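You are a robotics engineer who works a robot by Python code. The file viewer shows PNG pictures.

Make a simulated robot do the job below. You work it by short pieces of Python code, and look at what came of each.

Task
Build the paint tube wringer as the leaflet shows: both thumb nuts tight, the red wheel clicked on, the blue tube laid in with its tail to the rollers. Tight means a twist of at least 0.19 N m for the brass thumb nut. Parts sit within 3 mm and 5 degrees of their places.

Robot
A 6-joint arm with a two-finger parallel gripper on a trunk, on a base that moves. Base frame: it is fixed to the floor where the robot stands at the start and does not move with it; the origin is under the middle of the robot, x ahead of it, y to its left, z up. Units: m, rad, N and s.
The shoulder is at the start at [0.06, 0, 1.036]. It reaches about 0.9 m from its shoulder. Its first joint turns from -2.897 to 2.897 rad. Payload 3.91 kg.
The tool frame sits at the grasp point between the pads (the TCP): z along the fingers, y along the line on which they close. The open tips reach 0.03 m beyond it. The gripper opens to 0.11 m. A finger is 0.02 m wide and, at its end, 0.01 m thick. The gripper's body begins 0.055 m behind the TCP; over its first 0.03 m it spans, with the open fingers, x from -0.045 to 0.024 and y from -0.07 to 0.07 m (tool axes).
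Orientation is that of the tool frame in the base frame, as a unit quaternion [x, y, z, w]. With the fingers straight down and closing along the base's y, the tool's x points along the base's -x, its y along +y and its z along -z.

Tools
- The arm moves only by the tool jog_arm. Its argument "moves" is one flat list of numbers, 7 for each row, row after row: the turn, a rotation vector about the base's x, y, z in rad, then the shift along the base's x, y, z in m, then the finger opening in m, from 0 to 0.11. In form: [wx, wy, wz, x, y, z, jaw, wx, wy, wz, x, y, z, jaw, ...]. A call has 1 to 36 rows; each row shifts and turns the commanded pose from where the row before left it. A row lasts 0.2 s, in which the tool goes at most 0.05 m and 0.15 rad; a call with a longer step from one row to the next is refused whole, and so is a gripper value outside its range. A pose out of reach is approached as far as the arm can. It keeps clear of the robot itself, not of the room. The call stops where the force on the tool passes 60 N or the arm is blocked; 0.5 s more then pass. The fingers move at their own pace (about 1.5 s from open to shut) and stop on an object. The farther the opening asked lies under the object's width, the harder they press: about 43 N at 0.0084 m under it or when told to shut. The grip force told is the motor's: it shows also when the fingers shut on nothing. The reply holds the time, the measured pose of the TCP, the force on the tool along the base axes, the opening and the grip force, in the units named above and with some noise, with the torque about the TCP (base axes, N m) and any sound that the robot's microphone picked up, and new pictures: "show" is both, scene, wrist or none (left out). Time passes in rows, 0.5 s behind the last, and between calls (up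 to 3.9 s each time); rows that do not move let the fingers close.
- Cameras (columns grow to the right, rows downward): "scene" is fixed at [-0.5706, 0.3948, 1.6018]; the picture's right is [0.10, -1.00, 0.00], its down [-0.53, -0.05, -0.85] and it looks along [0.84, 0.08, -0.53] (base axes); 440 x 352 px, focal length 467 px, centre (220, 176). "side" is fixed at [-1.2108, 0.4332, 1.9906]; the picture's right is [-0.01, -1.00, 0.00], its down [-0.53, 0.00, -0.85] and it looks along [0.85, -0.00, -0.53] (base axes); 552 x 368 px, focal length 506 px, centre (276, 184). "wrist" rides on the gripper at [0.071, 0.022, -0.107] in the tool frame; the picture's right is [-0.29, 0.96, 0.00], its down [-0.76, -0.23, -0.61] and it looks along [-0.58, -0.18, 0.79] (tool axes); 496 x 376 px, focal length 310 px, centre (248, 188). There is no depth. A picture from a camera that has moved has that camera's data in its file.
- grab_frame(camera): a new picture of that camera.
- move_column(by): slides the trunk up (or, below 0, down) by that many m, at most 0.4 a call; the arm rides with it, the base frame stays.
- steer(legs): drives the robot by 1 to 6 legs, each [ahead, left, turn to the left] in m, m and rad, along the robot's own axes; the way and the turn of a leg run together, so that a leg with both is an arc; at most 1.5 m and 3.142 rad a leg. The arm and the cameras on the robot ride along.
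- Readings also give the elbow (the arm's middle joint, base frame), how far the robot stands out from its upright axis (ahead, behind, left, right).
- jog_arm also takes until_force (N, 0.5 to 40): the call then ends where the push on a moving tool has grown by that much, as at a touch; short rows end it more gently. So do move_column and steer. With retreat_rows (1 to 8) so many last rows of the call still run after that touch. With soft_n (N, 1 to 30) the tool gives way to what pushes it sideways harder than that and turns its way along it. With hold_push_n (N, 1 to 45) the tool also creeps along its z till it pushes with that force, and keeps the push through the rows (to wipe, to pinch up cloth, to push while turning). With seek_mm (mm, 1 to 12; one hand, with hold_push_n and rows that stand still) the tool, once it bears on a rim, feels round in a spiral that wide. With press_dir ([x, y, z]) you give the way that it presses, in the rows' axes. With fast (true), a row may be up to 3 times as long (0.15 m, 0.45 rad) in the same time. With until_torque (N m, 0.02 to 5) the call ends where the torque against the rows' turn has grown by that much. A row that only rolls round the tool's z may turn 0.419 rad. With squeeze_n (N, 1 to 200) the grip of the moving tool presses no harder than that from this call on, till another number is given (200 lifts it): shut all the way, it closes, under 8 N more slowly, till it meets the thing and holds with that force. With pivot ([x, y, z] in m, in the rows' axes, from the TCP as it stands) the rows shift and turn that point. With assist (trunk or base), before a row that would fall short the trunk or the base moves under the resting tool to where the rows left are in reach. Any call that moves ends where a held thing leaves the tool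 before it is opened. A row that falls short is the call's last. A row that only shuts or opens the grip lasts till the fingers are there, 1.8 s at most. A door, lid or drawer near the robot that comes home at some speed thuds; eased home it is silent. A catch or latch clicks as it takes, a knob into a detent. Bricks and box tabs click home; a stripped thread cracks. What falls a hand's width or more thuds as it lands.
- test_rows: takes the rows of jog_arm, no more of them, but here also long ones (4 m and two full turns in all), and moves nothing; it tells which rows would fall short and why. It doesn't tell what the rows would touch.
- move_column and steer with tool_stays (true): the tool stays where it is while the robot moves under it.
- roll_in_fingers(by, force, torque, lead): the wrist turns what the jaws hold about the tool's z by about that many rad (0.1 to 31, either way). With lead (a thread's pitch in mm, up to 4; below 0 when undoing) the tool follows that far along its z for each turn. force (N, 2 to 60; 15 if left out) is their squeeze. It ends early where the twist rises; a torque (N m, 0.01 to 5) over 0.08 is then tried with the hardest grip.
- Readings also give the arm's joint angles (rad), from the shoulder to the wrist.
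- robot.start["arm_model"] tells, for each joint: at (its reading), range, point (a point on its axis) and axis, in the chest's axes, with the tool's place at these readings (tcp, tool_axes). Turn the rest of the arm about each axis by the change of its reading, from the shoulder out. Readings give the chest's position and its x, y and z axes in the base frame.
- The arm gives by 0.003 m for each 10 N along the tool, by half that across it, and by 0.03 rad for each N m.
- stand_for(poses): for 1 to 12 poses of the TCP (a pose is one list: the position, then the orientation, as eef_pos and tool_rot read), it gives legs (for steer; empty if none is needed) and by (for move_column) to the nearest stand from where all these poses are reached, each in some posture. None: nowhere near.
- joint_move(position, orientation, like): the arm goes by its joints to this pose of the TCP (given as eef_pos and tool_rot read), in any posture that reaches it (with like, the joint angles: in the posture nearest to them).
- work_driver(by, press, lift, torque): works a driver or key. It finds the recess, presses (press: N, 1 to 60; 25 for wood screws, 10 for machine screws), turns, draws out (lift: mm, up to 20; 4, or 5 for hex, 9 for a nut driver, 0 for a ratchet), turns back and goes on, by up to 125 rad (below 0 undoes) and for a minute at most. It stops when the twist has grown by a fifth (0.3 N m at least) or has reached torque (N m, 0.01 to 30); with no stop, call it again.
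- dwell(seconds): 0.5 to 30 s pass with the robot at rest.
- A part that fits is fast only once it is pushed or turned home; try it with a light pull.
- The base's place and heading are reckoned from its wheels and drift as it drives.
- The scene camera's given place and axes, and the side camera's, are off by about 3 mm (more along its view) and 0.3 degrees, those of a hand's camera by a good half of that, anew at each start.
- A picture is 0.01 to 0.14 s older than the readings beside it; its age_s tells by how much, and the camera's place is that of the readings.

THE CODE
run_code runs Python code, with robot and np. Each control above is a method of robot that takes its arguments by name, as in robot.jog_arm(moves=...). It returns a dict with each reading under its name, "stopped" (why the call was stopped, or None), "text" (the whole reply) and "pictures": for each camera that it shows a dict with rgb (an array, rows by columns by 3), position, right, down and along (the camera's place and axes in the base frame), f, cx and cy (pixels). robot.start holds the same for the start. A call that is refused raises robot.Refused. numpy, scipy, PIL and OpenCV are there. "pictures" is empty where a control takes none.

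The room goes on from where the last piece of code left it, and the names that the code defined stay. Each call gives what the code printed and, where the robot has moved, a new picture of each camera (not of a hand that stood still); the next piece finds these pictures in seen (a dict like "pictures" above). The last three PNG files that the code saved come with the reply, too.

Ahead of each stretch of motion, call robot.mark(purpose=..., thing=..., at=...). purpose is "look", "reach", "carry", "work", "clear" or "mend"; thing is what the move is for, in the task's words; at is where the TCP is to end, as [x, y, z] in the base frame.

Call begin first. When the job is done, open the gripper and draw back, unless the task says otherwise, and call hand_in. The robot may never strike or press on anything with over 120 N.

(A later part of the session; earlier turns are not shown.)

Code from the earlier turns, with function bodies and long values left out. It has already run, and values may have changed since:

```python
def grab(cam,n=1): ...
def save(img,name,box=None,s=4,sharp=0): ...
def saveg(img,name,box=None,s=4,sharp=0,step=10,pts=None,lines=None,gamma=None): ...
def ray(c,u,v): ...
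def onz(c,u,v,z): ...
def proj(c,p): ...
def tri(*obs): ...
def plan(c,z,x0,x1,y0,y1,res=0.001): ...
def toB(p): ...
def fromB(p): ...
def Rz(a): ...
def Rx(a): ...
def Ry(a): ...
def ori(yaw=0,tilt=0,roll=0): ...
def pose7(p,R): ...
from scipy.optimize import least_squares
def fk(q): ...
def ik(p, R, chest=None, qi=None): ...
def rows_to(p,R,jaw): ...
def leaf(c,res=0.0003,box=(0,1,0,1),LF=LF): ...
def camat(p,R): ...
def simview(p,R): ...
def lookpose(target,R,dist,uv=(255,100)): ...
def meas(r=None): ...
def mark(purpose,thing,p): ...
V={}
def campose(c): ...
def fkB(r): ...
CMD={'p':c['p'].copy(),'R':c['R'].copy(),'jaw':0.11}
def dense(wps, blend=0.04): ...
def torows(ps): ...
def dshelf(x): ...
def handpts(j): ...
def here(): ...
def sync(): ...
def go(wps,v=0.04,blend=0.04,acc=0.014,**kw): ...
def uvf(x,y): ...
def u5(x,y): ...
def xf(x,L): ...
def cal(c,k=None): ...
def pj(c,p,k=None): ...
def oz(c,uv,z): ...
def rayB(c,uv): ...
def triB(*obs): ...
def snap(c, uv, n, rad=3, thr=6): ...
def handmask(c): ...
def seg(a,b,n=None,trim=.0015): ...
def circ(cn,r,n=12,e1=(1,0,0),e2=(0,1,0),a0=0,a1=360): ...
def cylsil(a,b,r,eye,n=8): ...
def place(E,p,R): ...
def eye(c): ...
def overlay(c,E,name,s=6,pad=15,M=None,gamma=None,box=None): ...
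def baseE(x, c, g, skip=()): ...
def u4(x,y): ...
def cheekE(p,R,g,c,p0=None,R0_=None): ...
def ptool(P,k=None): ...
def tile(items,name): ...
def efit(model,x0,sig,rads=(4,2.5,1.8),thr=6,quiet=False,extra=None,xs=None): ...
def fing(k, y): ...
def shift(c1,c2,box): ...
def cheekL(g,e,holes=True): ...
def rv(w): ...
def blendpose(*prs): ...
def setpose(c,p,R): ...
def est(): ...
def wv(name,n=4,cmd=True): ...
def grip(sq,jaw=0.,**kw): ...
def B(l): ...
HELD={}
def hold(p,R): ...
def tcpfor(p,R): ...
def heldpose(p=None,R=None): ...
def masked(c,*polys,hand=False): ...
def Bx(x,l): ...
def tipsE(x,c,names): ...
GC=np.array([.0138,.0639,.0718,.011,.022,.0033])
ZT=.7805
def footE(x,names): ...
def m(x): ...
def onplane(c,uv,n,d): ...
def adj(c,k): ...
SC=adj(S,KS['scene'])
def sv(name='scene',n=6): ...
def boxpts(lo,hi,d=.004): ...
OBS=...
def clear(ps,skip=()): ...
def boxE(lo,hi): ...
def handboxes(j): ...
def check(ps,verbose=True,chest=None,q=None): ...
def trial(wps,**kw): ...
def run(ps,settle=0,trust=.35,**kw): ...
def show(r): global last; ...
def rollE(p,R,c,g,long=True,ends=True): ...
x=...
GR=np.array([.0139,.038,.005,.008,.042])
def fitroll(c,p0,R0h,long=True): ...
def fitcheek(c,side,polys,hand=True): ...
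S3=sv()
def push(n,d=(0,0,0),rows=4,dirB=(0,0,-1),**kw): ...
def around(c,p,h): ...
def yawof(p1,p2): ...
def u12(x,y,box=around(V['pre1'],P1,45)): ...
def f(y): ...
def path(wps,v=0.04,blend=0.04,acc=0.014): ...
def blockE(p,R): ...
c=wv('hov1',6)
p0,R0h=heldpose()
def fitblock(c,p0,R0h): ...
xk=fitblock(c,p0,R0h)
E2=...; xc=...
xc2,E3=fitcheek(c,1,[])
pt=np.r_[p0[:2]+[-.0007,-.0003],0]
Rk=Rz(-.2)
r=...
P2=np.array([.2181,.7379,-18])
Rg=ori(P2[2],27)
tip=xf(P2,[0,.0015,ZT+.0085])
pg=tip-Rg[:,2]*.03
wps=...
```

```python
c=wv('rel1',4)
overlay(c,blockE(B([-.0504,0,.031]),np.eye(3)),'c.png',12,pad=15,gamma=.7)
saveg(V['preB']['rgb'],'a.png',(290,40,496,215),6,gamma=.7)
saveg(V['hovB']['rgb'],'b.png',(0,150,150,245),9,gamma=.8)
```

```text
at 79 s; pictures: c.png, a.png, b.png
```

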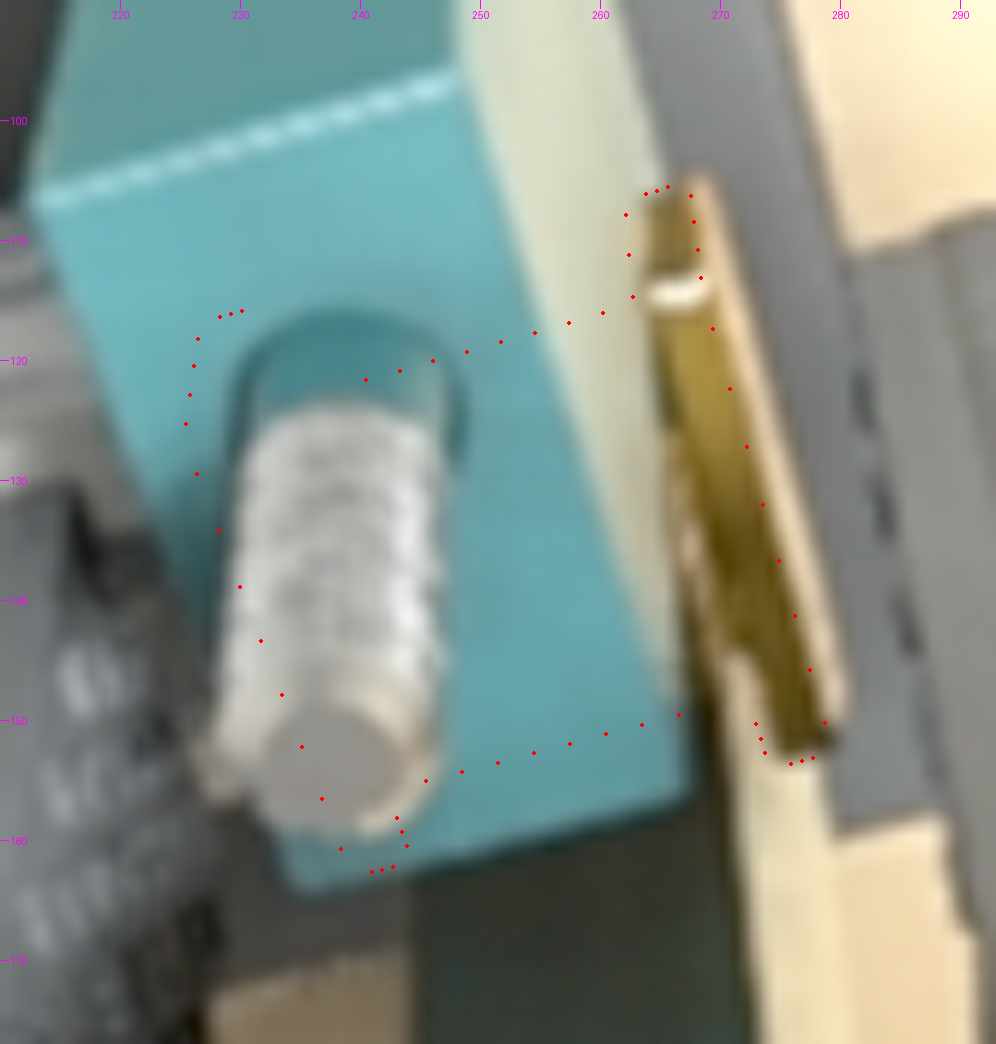

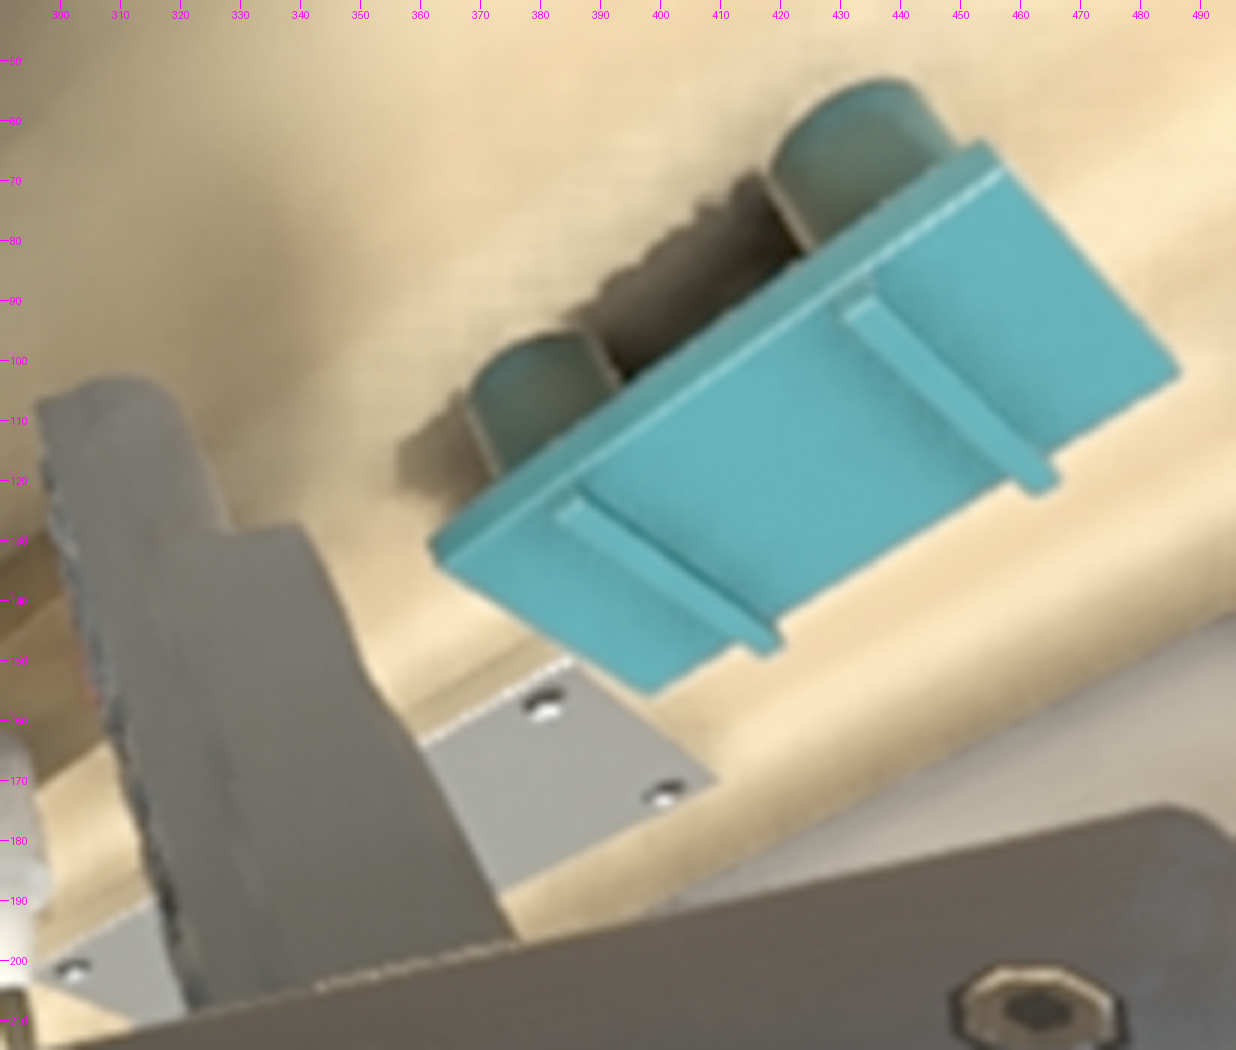

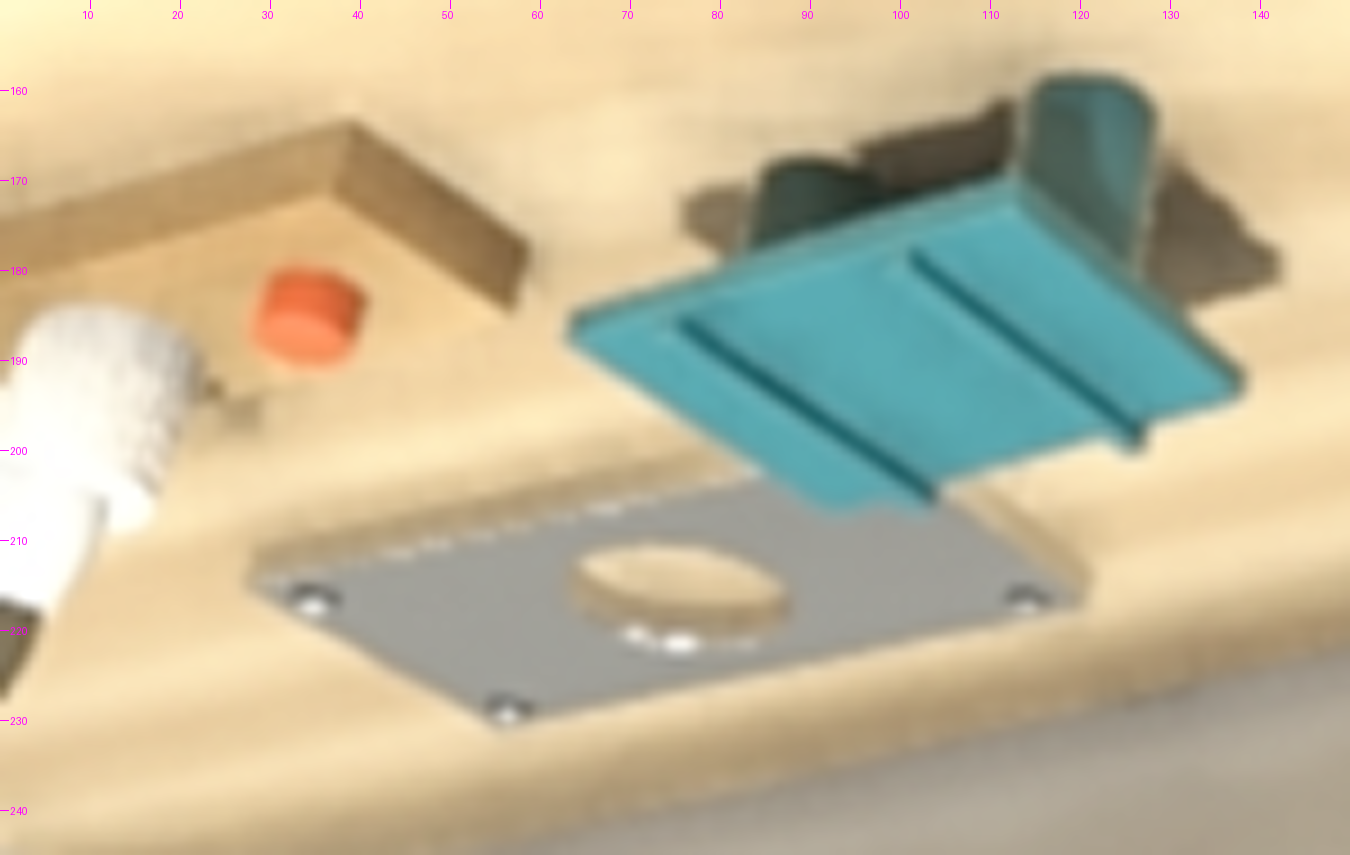

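```python
def u6(x,y): return (290+x/6,40+y/6)
def u9(x,y): return (x/9,150+y/9)
to=[('preB',(-1,-1),u6(1006,169)),('preB',(1,-1),u6(439,567)),('preB',(-1,1),u6(1184,374)),('preB',(1,1),u6(649,698)),('hovB',(1,-1),u9(564,344)),('hovB',(-1,1),u9(1247,394)),('hovB',(1,1),u9(827,516)),('v1',(1,-1),u5(902,897)),('v1',(-1,1),u5(1177,896)),('v1',(1,1),u5(999,997))]
s=least_squares(lambda y:np.concatenate([pj(V[v],xf(y,[i*y[3],j*y[4],y[5]]))-uv for v,(i,j),uv in to]),[.273,.657,0,.034,.025,.815]);print('tray',s.x,s.fun.round(1));XT=s.x.copy()
po=[('preB',(-1,-1),u6(543,703)),('preB',(-1,1),u6(664,793)),('preB',(1,1),u6(72,969)),('hovB',(1,-1),u9(314,601)),('hovB',(1,1),u9(508,709)),('hovB',(-1,1),u9(1026,601)),('v1',(-1,-1),u5(988,1031)),]
s=least_squares(lambda y:np.concatenate([pj(V[v],xf(y,[i*y[3],j*y[4],y[5]]))-uv for v,(i,j),uv in po]),[.38,.735,0,.05,.022,.787]);print('plate',s.x,s.fun.round(1));XP=s.x.copy()
print('brush tip',triB((SC,(320.3,162)),(V['v1'],u5(693,1102))),'green',triB((SC,(326.8,162.5)),(V['v1'],u5(617,1110))),'orange',triB((SC,(312,179.3)),(V['v1'],u5(790,945))))
print([oz(V['v1'],u5(*uv),.79) for uv in((800,870),(860,932),(580,1008))])
OBS['tray']=xf(XT,boxpts((-.035,-.026,.79),(.035,.026,XT[5]+.004),.006))
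Rg=ori(P2[2],30);tip=xf(P2,[0,.002,ZT+.0088]);pg=tip-Rg[:,2]*.03
wps=[(CMD['p']+[0,-.004,.078],None,.034),((.09,.53,.935),ori(-10,27),.036),((.165,.64,.85),ori(-18,35),.036),(pg-Rg[:,2]*.024,ori(-18,32),.036)]
ps=trial(wps,blend=.03);ps=trial(wps+[(pg,Rg,.036)],blend=.03)
```

```text
tray [0.2735 0.6558 1.0777 0.0334 0.0244 0.818 ] [ 0.   0.1  0.1  0.6  0.7  0.4  0.3  0.3 -0.  -1.6 -0.3 -0.4  0.5 -1.5 -0.2  0.8 -0.8  0.4 -0.8  0. ]
plate [ 0.3982  0.7471 -8.0382  0.0573  0.0197  0.7722] [ 0.7 -0.3 -5.3 -1.3  9.9  9.2 -1.5 -4.  -6.  -4.9  2.8 -3.6  3.4  2.6]
brush tip (array([0.3901, 0.6371, 0.8518]), [[0.05, -0.01], [0.09, 0.1]]) green (array([0.4234, 0.6351, 0.8376]), [[0.03, -0.02], [0.06, 0.08]]) orange (array([0.3551, 0.6354, 0.8024]), [[0.11, 0.02], [0.21, 0.17]])
[array([0.3399, 0.62  , 0.79  ]), array([0.34  , 0.6517, 0.79  ]), array([0.4395, 0.6217, 0.79  ])]
rows 17 shelf 0.019 wall 0.064 bench 0.0248 ikerr 0.0000 elbow 1.18 q5 0.39..1.26 q6 -0.24..0.00 dq 0.14
   clear {'cheeks': ('f-', 7.9), 'rods': ('F-', 14.1), 'steel': ('f-', 15.8), 'tray': ('F-', 8.2)}
rows 18 shelf 0.021 wall 0.052 bench 0.0038 ikerr 0.0000 elbow 1.11 q5 0.39..1.26 q6 -0.24..0.00 dq 0.14
   clear {'cheeks': ('f-', 7.8), 'rods': ('F-', 14.1), 'steel': ('f-', 15.5), 'tray': ('F-', 8.2)}
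at 79 s; pictures: none, as the robot has not moved
```

```python
mark('reach','second brass block',pg)
go(wps,settle=3,blend=.03,trust=.15,v=.035)
c=wv('pre2',6,cmd=False);p0=np.r_[P2[:2],ZT]
x=efit(lambda x:[(c,blockE(x[:3],Rz(x[3])))],np.r_[p0,P2[2]],[.002,.002,.0004,3],rads=(4,3,2,1.5))
overlay(c,blockE(x[:3],Rz(x[3])),'a.png',12,pad=20,gamma=.7)
S3=sv();saveg(S3['rgb'],'c.png',(230,205,310,275),13,gamma=.7)
```

```text
rows 18 shelf 0.019 wall 0.064 bench 0.0248 ikerr 0.0000 elbow 1.18 q5 0.39..1.26 q6 -0.24..0.00 dq 0.13
   clear {'cheeks': ('f-', 7.9), 'rods': ('f+', 13.2), 'steel': ('f-', 16.1), 'tray': ('F-', 8.3)}
t 83.9 p [0.2096 0.7147 0.8346] F [ 0.3 -0.6  0.6] T [ 0.01 -0.05  0.  ] open 0.0343 grip 0.0 stop None {'mean force': [-0.04, -0.25, 0.05]}
   est [0.21   0.7145 0.8353] err mm [-0.4  0.4 -0.8] rot deg [-0.08 -0.07  0.02]
n 59 med res 0.26 
 x [  0.2161   0.7346   0.7813 -20.7505] 
 sd [0.0002 0.0003 0.0003 0.2994]
at 84 s; pictures: scene, wrist, side, a.png, c.png
```

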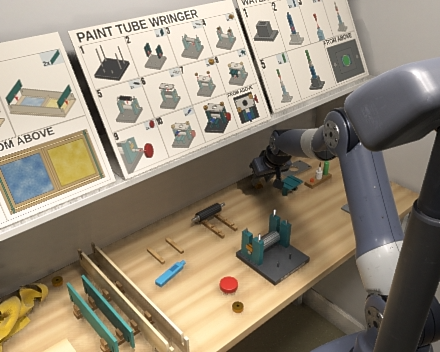

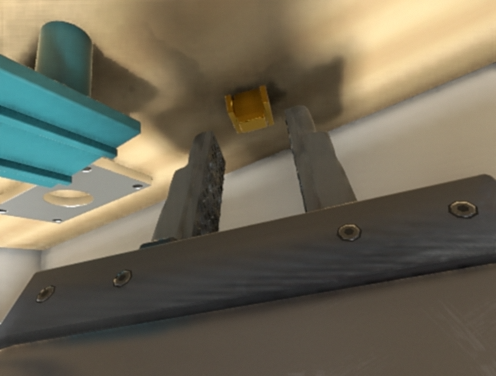

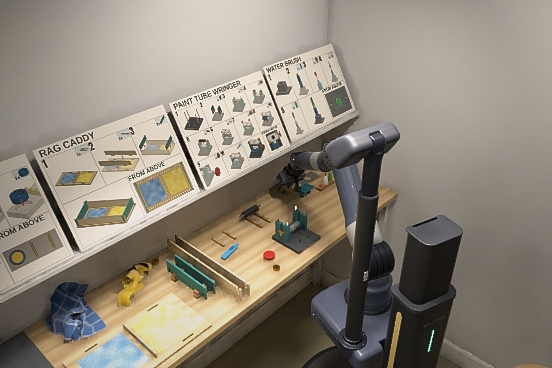

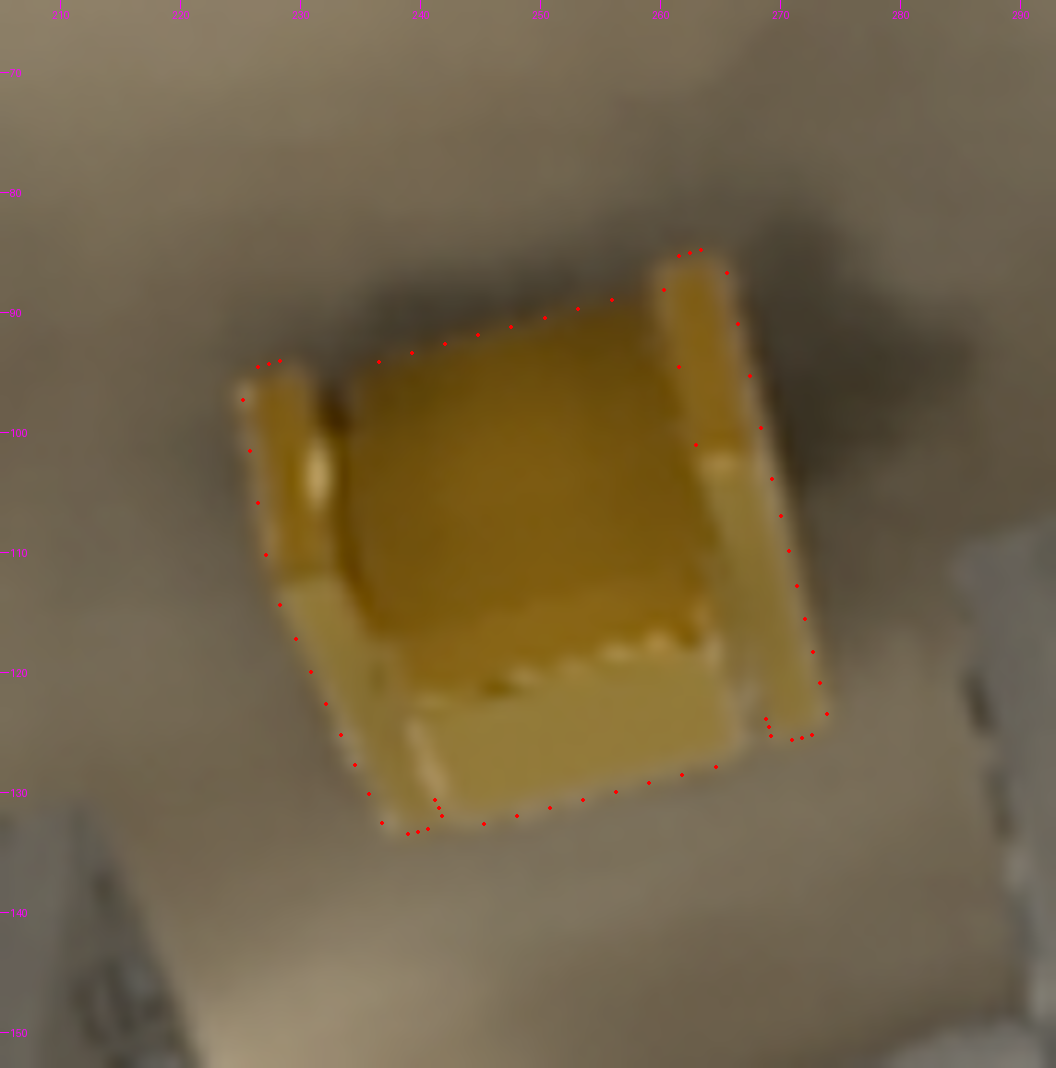

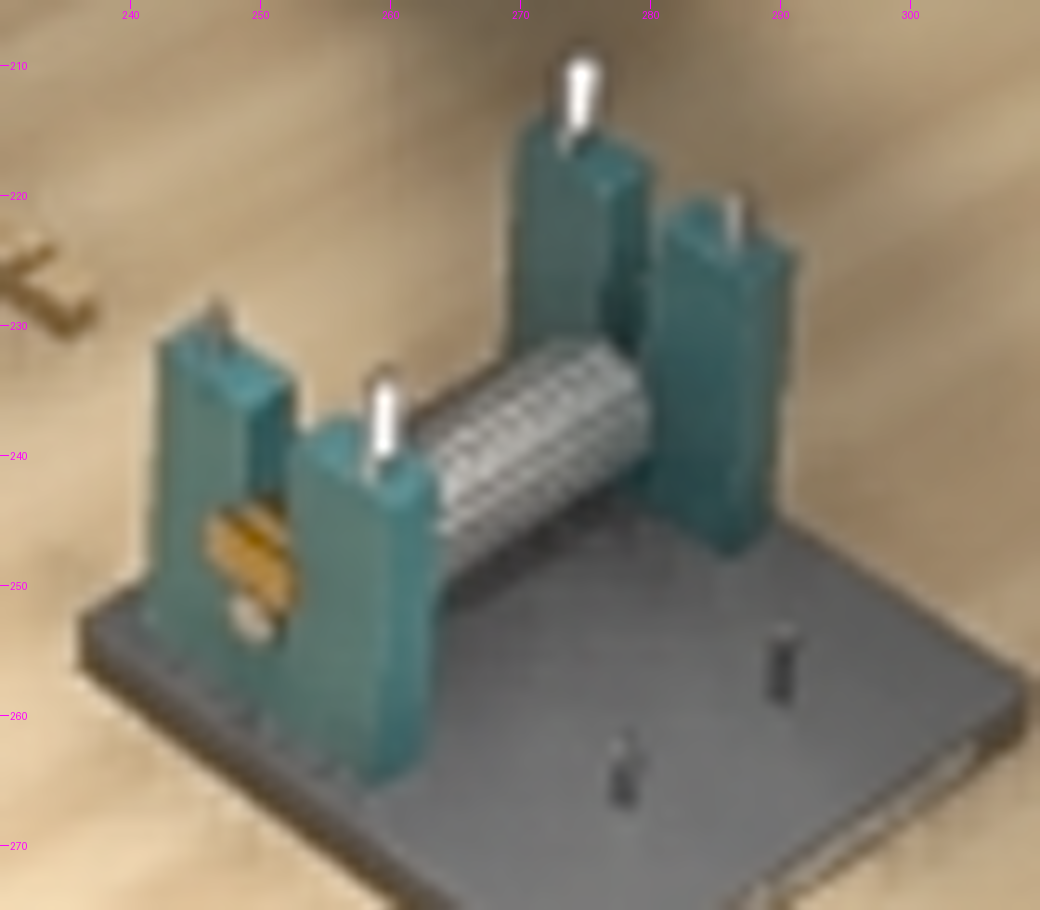

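```python
P2=np.array([.2167,.7360,-20.5]);Rg=ori(P2[2],30);tip=xf(P2,[0,.002,ZT+.009]);pg=tip-Rg[:,2]*.03
go([(pg,Rg,.031)],v=.02,acc=.008)
c0=wv('at2',4,cmd=False)
grip(25)
c=wv('grip2',6,cmd=False)
hold([P2[0],P2[1],ZT],Rz(P2[2]));HELD['p'][1]=0
tg=tcpfor(B([.0503,.0003,.080]),Rz(-.3))
mark('carry','second brass block',tcpfor(B([.05,0,.034]),Rz(-.3))[0])
wps=[(CMD['p']+[-.008,-.015,.022],ori(-20,32),None),((.165,.635,.858),ori(-15,35),None),((.105,.52,.925),ori(-3,30),None),(tg[0]+[0,0,.028],tg[1],None),tg]
ps=trial(wps,v=.03,blend=.025);print(np.array([heldpose(p,R)[0]-B([0,0,0]) for p,R,j in ps]).T)
assert clear(ps)>.005
go(wps,settle=4,v=.03,blend=.025,trust=.15)
c=wv('hov2',6);p0,R0h=heldpose()
overlay(c,np.vstack([blockE(p0,R0h),cheekE(B([.05,0,0]),Rz(-.3),GC,c)]),'a.png',8,pad=20,gamma=.7)
```

```text
rows 4 shelf 0.020 wall 0.051 bench 0.0040 ikerr 0.0000 elbow 1.13 q5 0.57..0.59 q6 -0.14..-0.07 dq 0.04
   clear {'tray': ('F-', 14.2)}
t 85.5 p [0.2122 0.7237 0.8151] F [0.  1.  0.1] T [-0.   -0.06 -0.02] open 0.0312 grip 0.1 stop None {}
   est [0.2121 0.7241 0.8156] err mm [-0.1  0.3  0.1] rot deg [ 0.12 -0.04 -0.02]
t 86.6 p [0.2124 0.7237 0.8152] F [ 0.6 -0.   1.3] T [-0.01  0.01  0.02] open 0.0204 grip 23.0 stop None {'mean force': [0.06, 0.11, -0.03]}
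   est [0.2125 0.7237 0.8157] err mm [ 0.3 -0.1  0.2] rot deg [ 0.01  0.02 -0.05]
rows 15 shelf 0.022 wall 0.060 bench 0.0148 ikerr 0.0000 elbow 1.18 q5 0.40..0.65 q6 -0.58..-0.08 dq 0.12
   clear {'cheeks': ('f+', 12.5), 'rods': ('f+', 10.6), 'tray': ('F-', 15.4)}
[[ 0.2045  0.1946  0.1812  0.1677  0.1546  0.142   0.1293  0.1167  0.1041  0.0856  0.0619  0.0512  0.0503  0.0503  0.0503]
 [ 0.2204  0.2025  0.1783  0.1541  0.1303  0.107   0.0836  0.0602  0.0368  0.0181  0.006   0.0006  0.0001  0.0001  0.0001]
 [-0.003   0.0117  0.0189  0.0261  0.0361  0.0492  0.0622  0.0753  0.0884  0.0986  0.1049  0.1005  0.0893  0.0824  0.08  ]]
   clear {'cheeks': ('f+', 12.5), 'rods': ('f+', 10.6), 'tray': ('F-', 15.4)}
rows 15 shelf 0.022 wall 0.060 bench 0.0148 ikerr 0.0000 elbow 1.18 q5 0.40..0.65 q6 -0.58..-0.08 dq 0.12
   clear {'cheeks': ('f+', 12.5), 'rods': ('f+', 10.6), 'tray': ('F-', 15.4)}
t 91.1 p [0.0592 0.4965 0.9097] F [ 0.9  0.5 -0.2] T [ 0.04  0.02 -0.01] open 0.0204 grip 22.2 stop None {'mean force': [-0.02, 0.01, -0.23]}
   est [0.0591 0.4967 0.9094] err mm [ 0.4  0.7 -0.1] rot deg [-0.04  0.01  0.33]
at 91 s; pictures: scene, wrist, side, a.png
```

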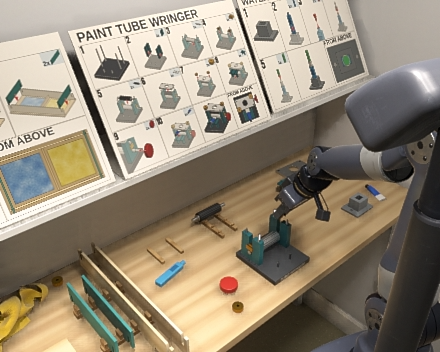

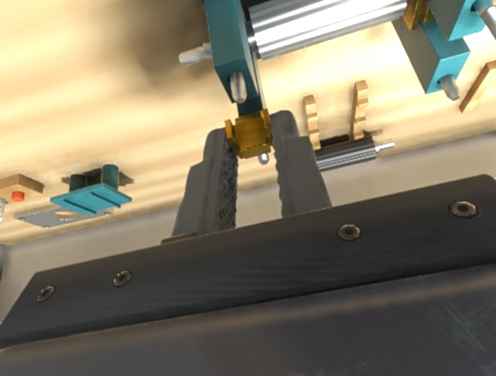

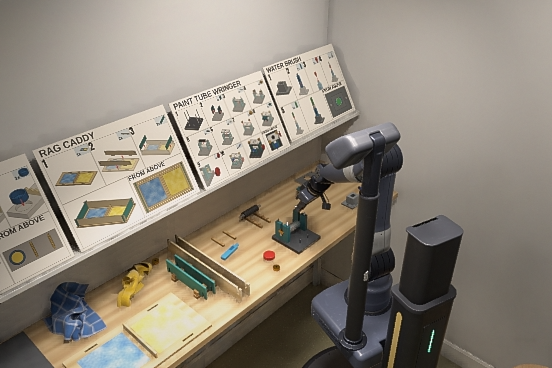

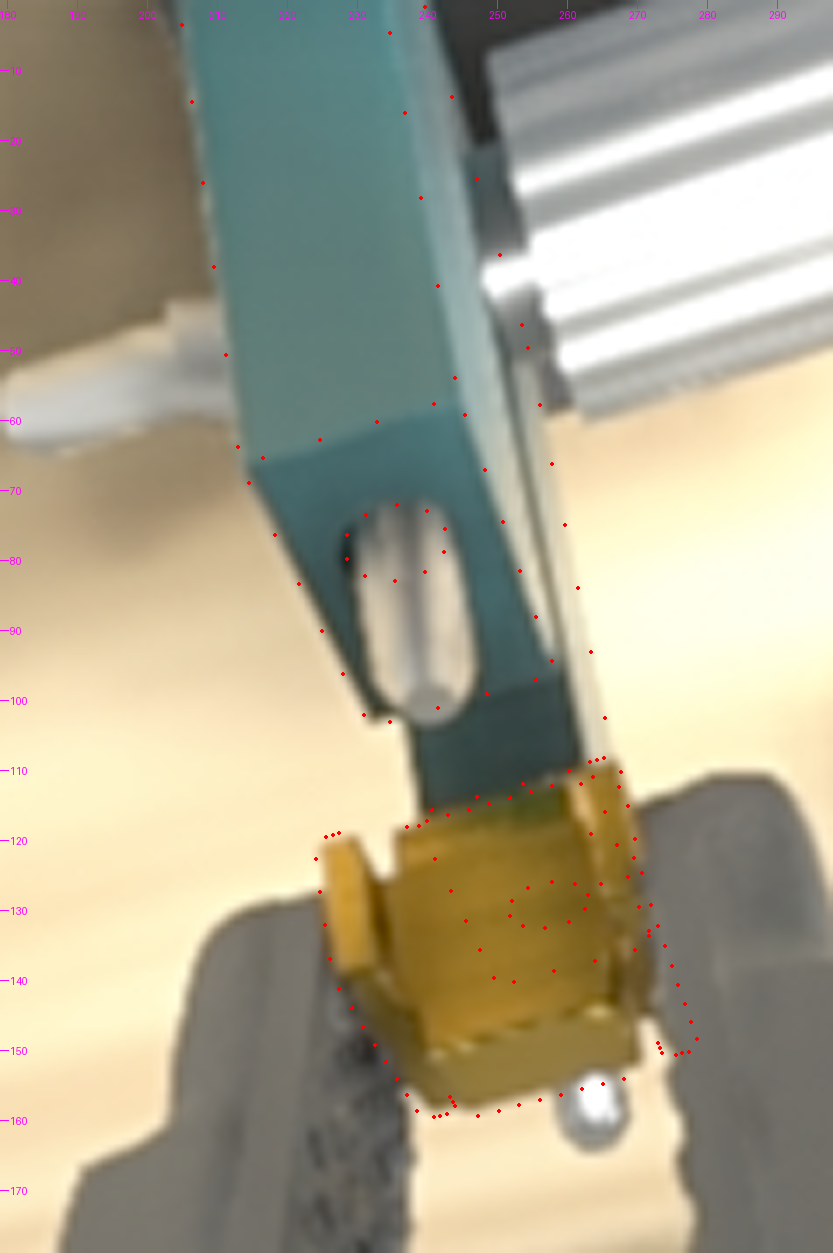

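```python
saveg(c['rgb'],'b.png',(170,35,220,75),22,step=5,gamma=1.3)
pt=np.r_[p0[:2]+[-.0002,-.0005],0];Rk=Rz(-.3)
r=go([tcpfor(pt+[0,0,.871],Rk),tcpfor(pt+[0,0,.856],Rk)],v=.0025,acc=.0025,blend=.003,until_force=5)
print(heldpose()[0])
if not r['stopped']:
    r=go([tcpfor(pt+[0,0,.829],Rk)],v=.005,acc=.005,until_force=4);print(heldpose()[0])
c=wv('in2',6);saveg(c['rgb'],'a.png',(140,60,300,200),8)
```

```text
rows 8 shelf 0.125 wall 0.290 bench 0.0795 ikerr 0.0000 elbow 1.97 q5 0.51..0.56 q6 -0.59..-0.56 dq 0.01
   clear {'cheeks': ('f+', 3.1), 'rods': ('f+', 7.1), 'steel': ('f+', 26.4)}
t 92.6 p [0.0592 0.4955 0.9037] F [ 0.6 -0.3  1.9] T [-0.01 -0.01 -0.01] open 0.0204 grip 22.4 stop stopped in row 5: the force on the tool changed by as much as was asked; the commanded pose now lies on the row's line, as far along as the tool got {}
   est [0.059  0.4956 0.9039] off line mm [ 0.5  0.  -0. ]
[0.0585 0.5086 0.8689]
at 93 s; pictures: scene, wrist, side, b.png, a.png
```

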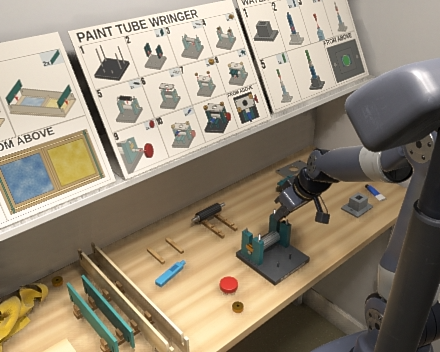

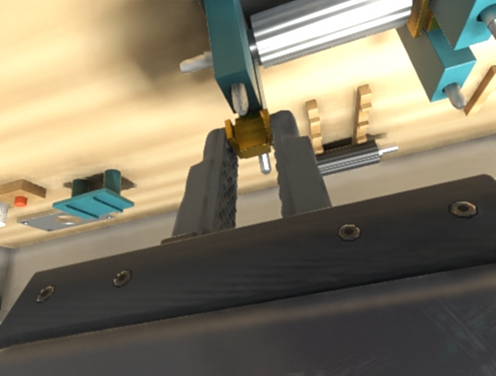

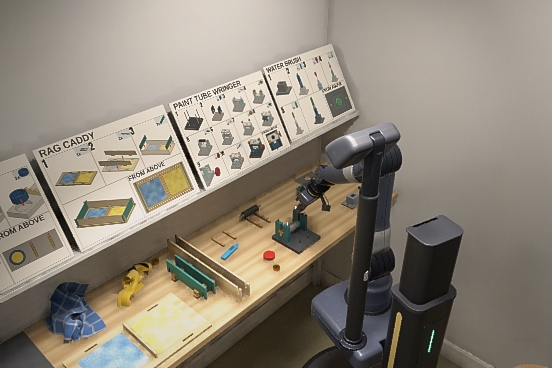

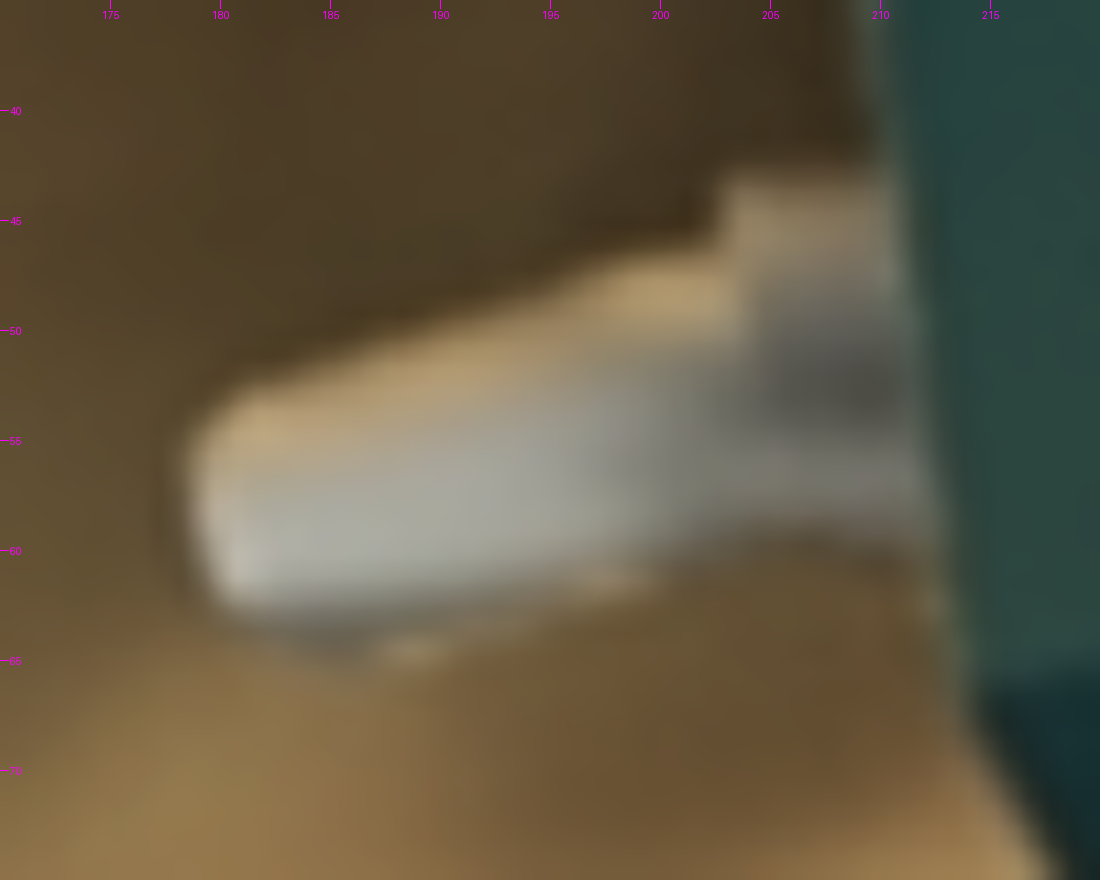

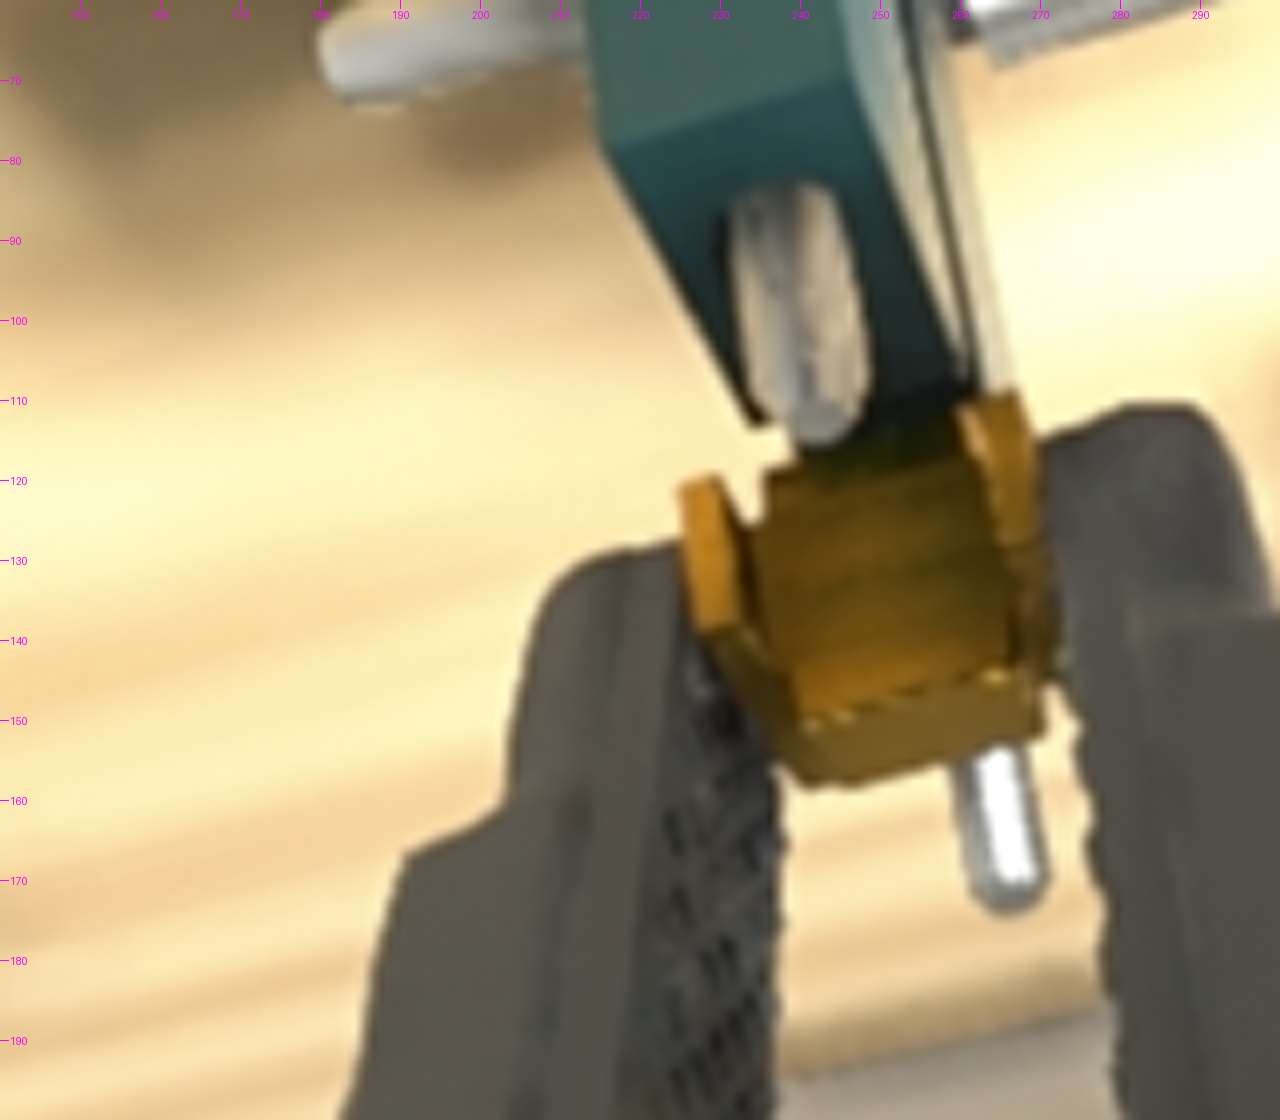

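```python
saveg(c['rgb'],'a.png',(220,95,280,135),20,step=5,gamma=.5)
for uv in((234,113.8),(261.3,106.5),(235.5,118.7),(260,112)): print(oz(c,uv,.8663))
xk=efit(lambda x:[(masked(c,[(269.5,108),(310,100),(330,220),(276,220),(274,150)]),blockE(x[:3],Rx(x[3])@R0h))],np.r_[heldpose()[0],0],[.0005,.004,.004,1],rads=(3,2,1.5))
```

```text
[0.0649 0.5034 0.8663]
[0.051  0.5038 0.8663]
[0.0654 0.5075 0.8663]
[0.0526 0.5078 0.8663]
n 46 med res 0.26 
 x [ 0.0587  0.5102  0.8673 -2.7074] 
 sd [0.0001 0.0005 0.0003 0.7391]
at 93 s; pictures: a.png
```

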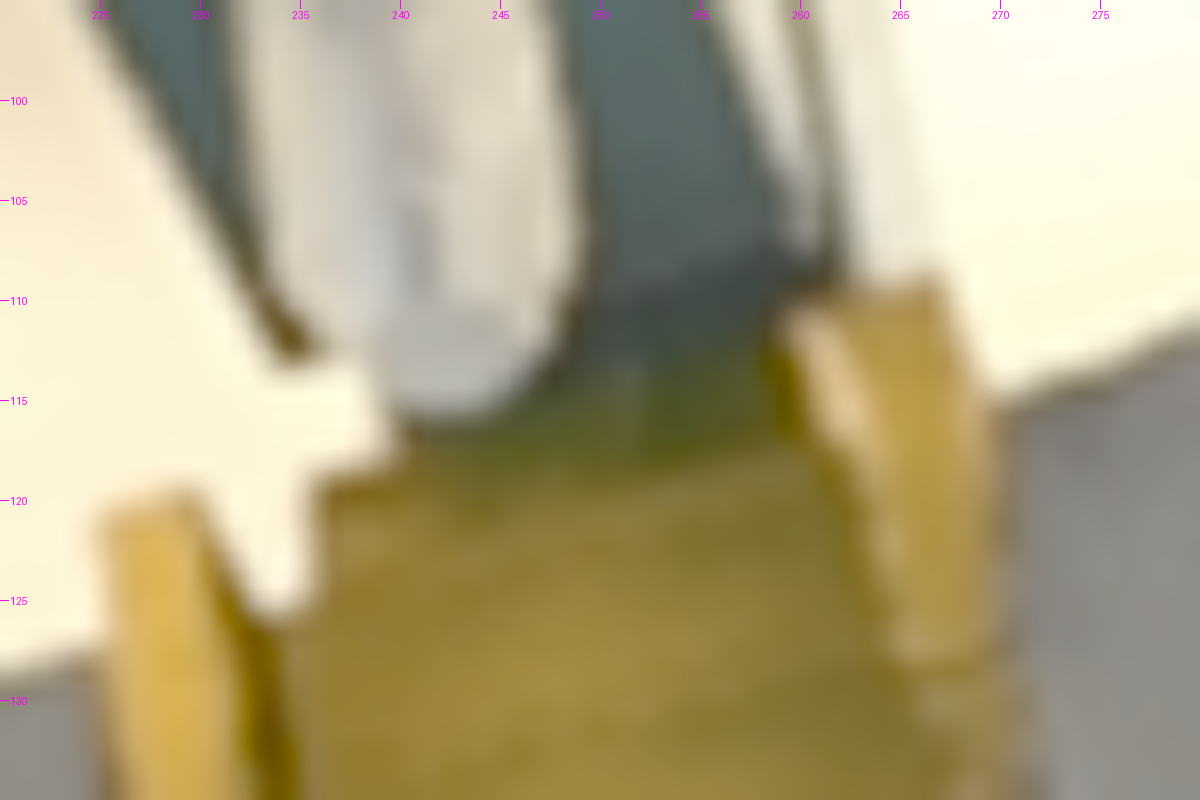

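```python
hold(heldpose()[0]+[.0003,.0025,-.0018],heldpose()[1])
pt=np.r_[heldpose()[0][:2]+[-.0007,-.0023],0];print(pt)
r=go([tcpfor(pt+[0,0,.868],Rk)],v=.0015,acc=.0015)
r=go([tcpfor(pt+[0,0,.856],Rk)],v=.002,acc=.002,until_force=5)
print(heldpose()[0])
if not r['stopped']:
    r=go([tcpfor(pt+[0,0,.8275],Rk)],v=.005,acc=.005,until_force=4);print(heldpose()[0])
c=wv('in2',6);saveg(c['rgb'],'a.png',(180,60,300,200),8,gamma=.6)
```

```text
[0.0581 0.5088 0.    ]
rows 2 shelf 0.128 wall 0.292 bench 0.0928 ikerr 0.0000 elbow 1.97 q5 0.55..0.55 q6 -0.56..-0.56 dq 0.00
   clear {'cheeks': ('f-', 7.5), 'rods': ('f-', 8.4)}
t 95.3 p [0.0591 0.4929 0.9044] F [-0.1  0.1  0. ] T [-0.02 -0.01  0.  ] open 0.0204 grip 22.7 stop None {}
   est [0.0592 0.4928 0.9045] err mm [ 1.4 -0.5 -0.3] rot deg [ 0.01 -0.05 -0.21]
rows 6 shelf 0.130 wall 0.293 bench 0.0813 ikerr 0.0000 elbow 1.98 q5 0.51..0.55 q6 -0.59..-0.57 dq 0.01
   clear {'cheeks': ('f-', 2.6), 'rods': ('f-', 6.6), 'steel': ('f+', 28.6)}
t 96.8 p [0.0592 0.4933 0.8937] F [-0.4  0.3 -0.1] T [ 0.01 -0.    0.01] open 0.0204 grip 22.6 stop None {}
   est [0.0593 0.493  0.893 ] err mm [ 1.5 -0.3  0.2] rot deg [-0.12 -0.06 -0.25]
[0.0581 0.5088 0.856 ]
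rows 6 shelf 0.139 wall 0.293 bench 0.0528 ikerr 0.0000 elbow 2.00 q5 0.42..0.50 q6 -0.68..-0.60 dq 0.02
   clear {'cheeks': ('F-', 2.6), 'rods': ('F-', 6.6), 'steel': ('f+', 1.7)}
t 98.4 p [0.0585 0.4923 0.8644] F [ 0.2 -1.   0.1] T [-0.02 -0.03  0.01] open 0.0204 grip 23.1 stop None {}
   est [0.0588 0.4922 0.8644] err mm [ 1.1 -1.1  0.1] rot deg [-0.07 -0.04 -0.26]
[0.0581 0.5088 0.8275]
at 99 s; pictures: scene, wrist, side, a.png
```

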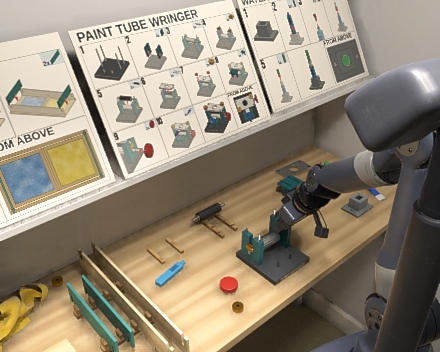

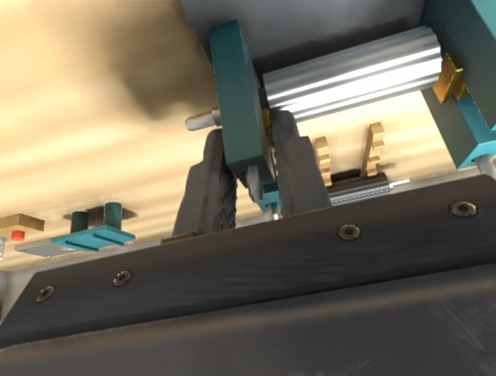

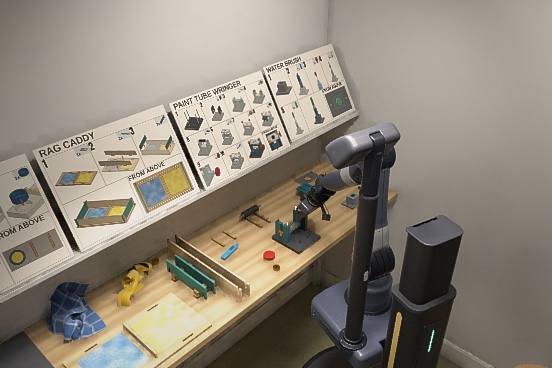

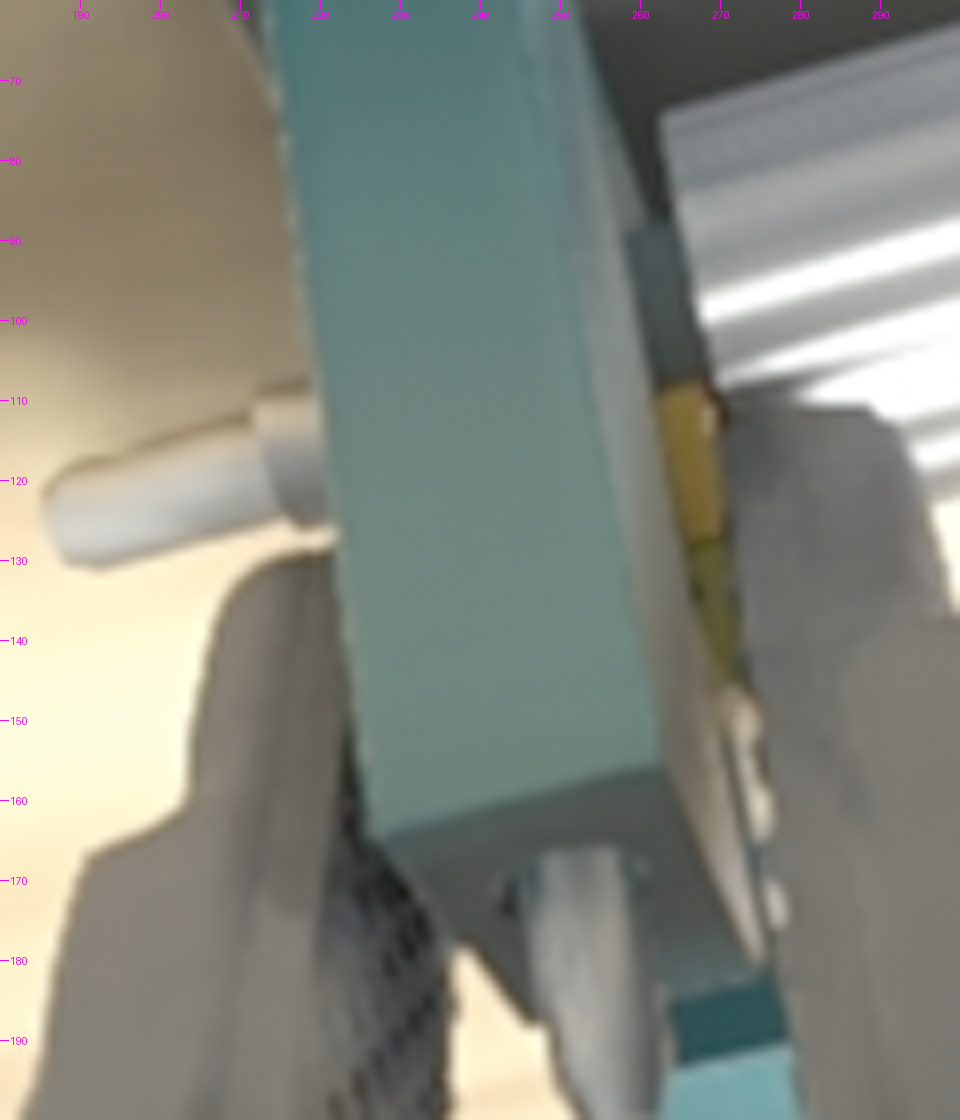

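```python
CMD['p']=CMD['p']+[.0006,-.0003,0]
cg=V['gripS'];setpose(cg,cg['p']+[.0018,-.0004,.0003],cg['R'])
x=efit(lambda x:[(cg,rollE(x[:3],Rz(x[3]),cg,x[4:],long=False)),(V['hovB'],rollE(x[:3],Rz(x[3]),V['hovB'],x[4:],False,False)),(V['v1'],rollE(x[:3],Rz(x[3]),V['v1'],x[4:],False,False))],np.r_[-.006,.720,.8054,-.3,GR],[.003,.003,.001,1,.001,.001,.0005,.001,.002],rads=(4,3,2,1.5))
overlay(cg,rollE(x[:3],Rz(x[3]),cg,x[4:],False),'a.png',6,pad=20,gamma=.6)
PK=x[:3].copy()
Rg=ori(-.3,31,90);pg=PK-Rg[:,2]*.0235
CMD['jaw']=.03
wps=[(CMD['p']+[0,-.012,.076],None,.034),((.02,.535,.942),ori(0,30,70),.04),((-.003,.61,.89),ori(0,36,90),.042),(pg-Rg[:,2]*.03+[0,-.004,-.002],ori(-.3,37,90),.042)]
ps=trial(wps,blend=.03);ps=trial(wps+[(pg,Rg,.038)],blend=.03)
```

```text
n 79 med res 0.28 
 x [-0.0071  0.718   0.8064 -0.2624  0.0136  0.0382  0.0048  0.008   0.042 ] 
 sd [0.0002 0.0002 0.0003 0.07   0.     0.0001 0.0001 0.001  0.002 ]
rows 22 shelf 0.035 wall 0.081 bench 0.0271 ikerr 0.0000 elbow 1.55 q5 0.33..0.67 q6 -0.64..1.40 dq 0.14
   clear {'cheeks': ('f+', 8.3), 'rods': ('F+', 12.3), 'steel': ('f+', 14.3)}
rows 22 shelf 0.026 wall 0.064 bench 0.0054 ikerr 0.0000 elbow 1.42 q5 0.33..0.67 q6 -0.64..1.46 dq 0.15
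   clear {'cheeks': ('f+', 8.3), 'rods': ('F+', 12.3), 'steel': ('f+', 15.0)}
at 99 s; pictures: a.png
```

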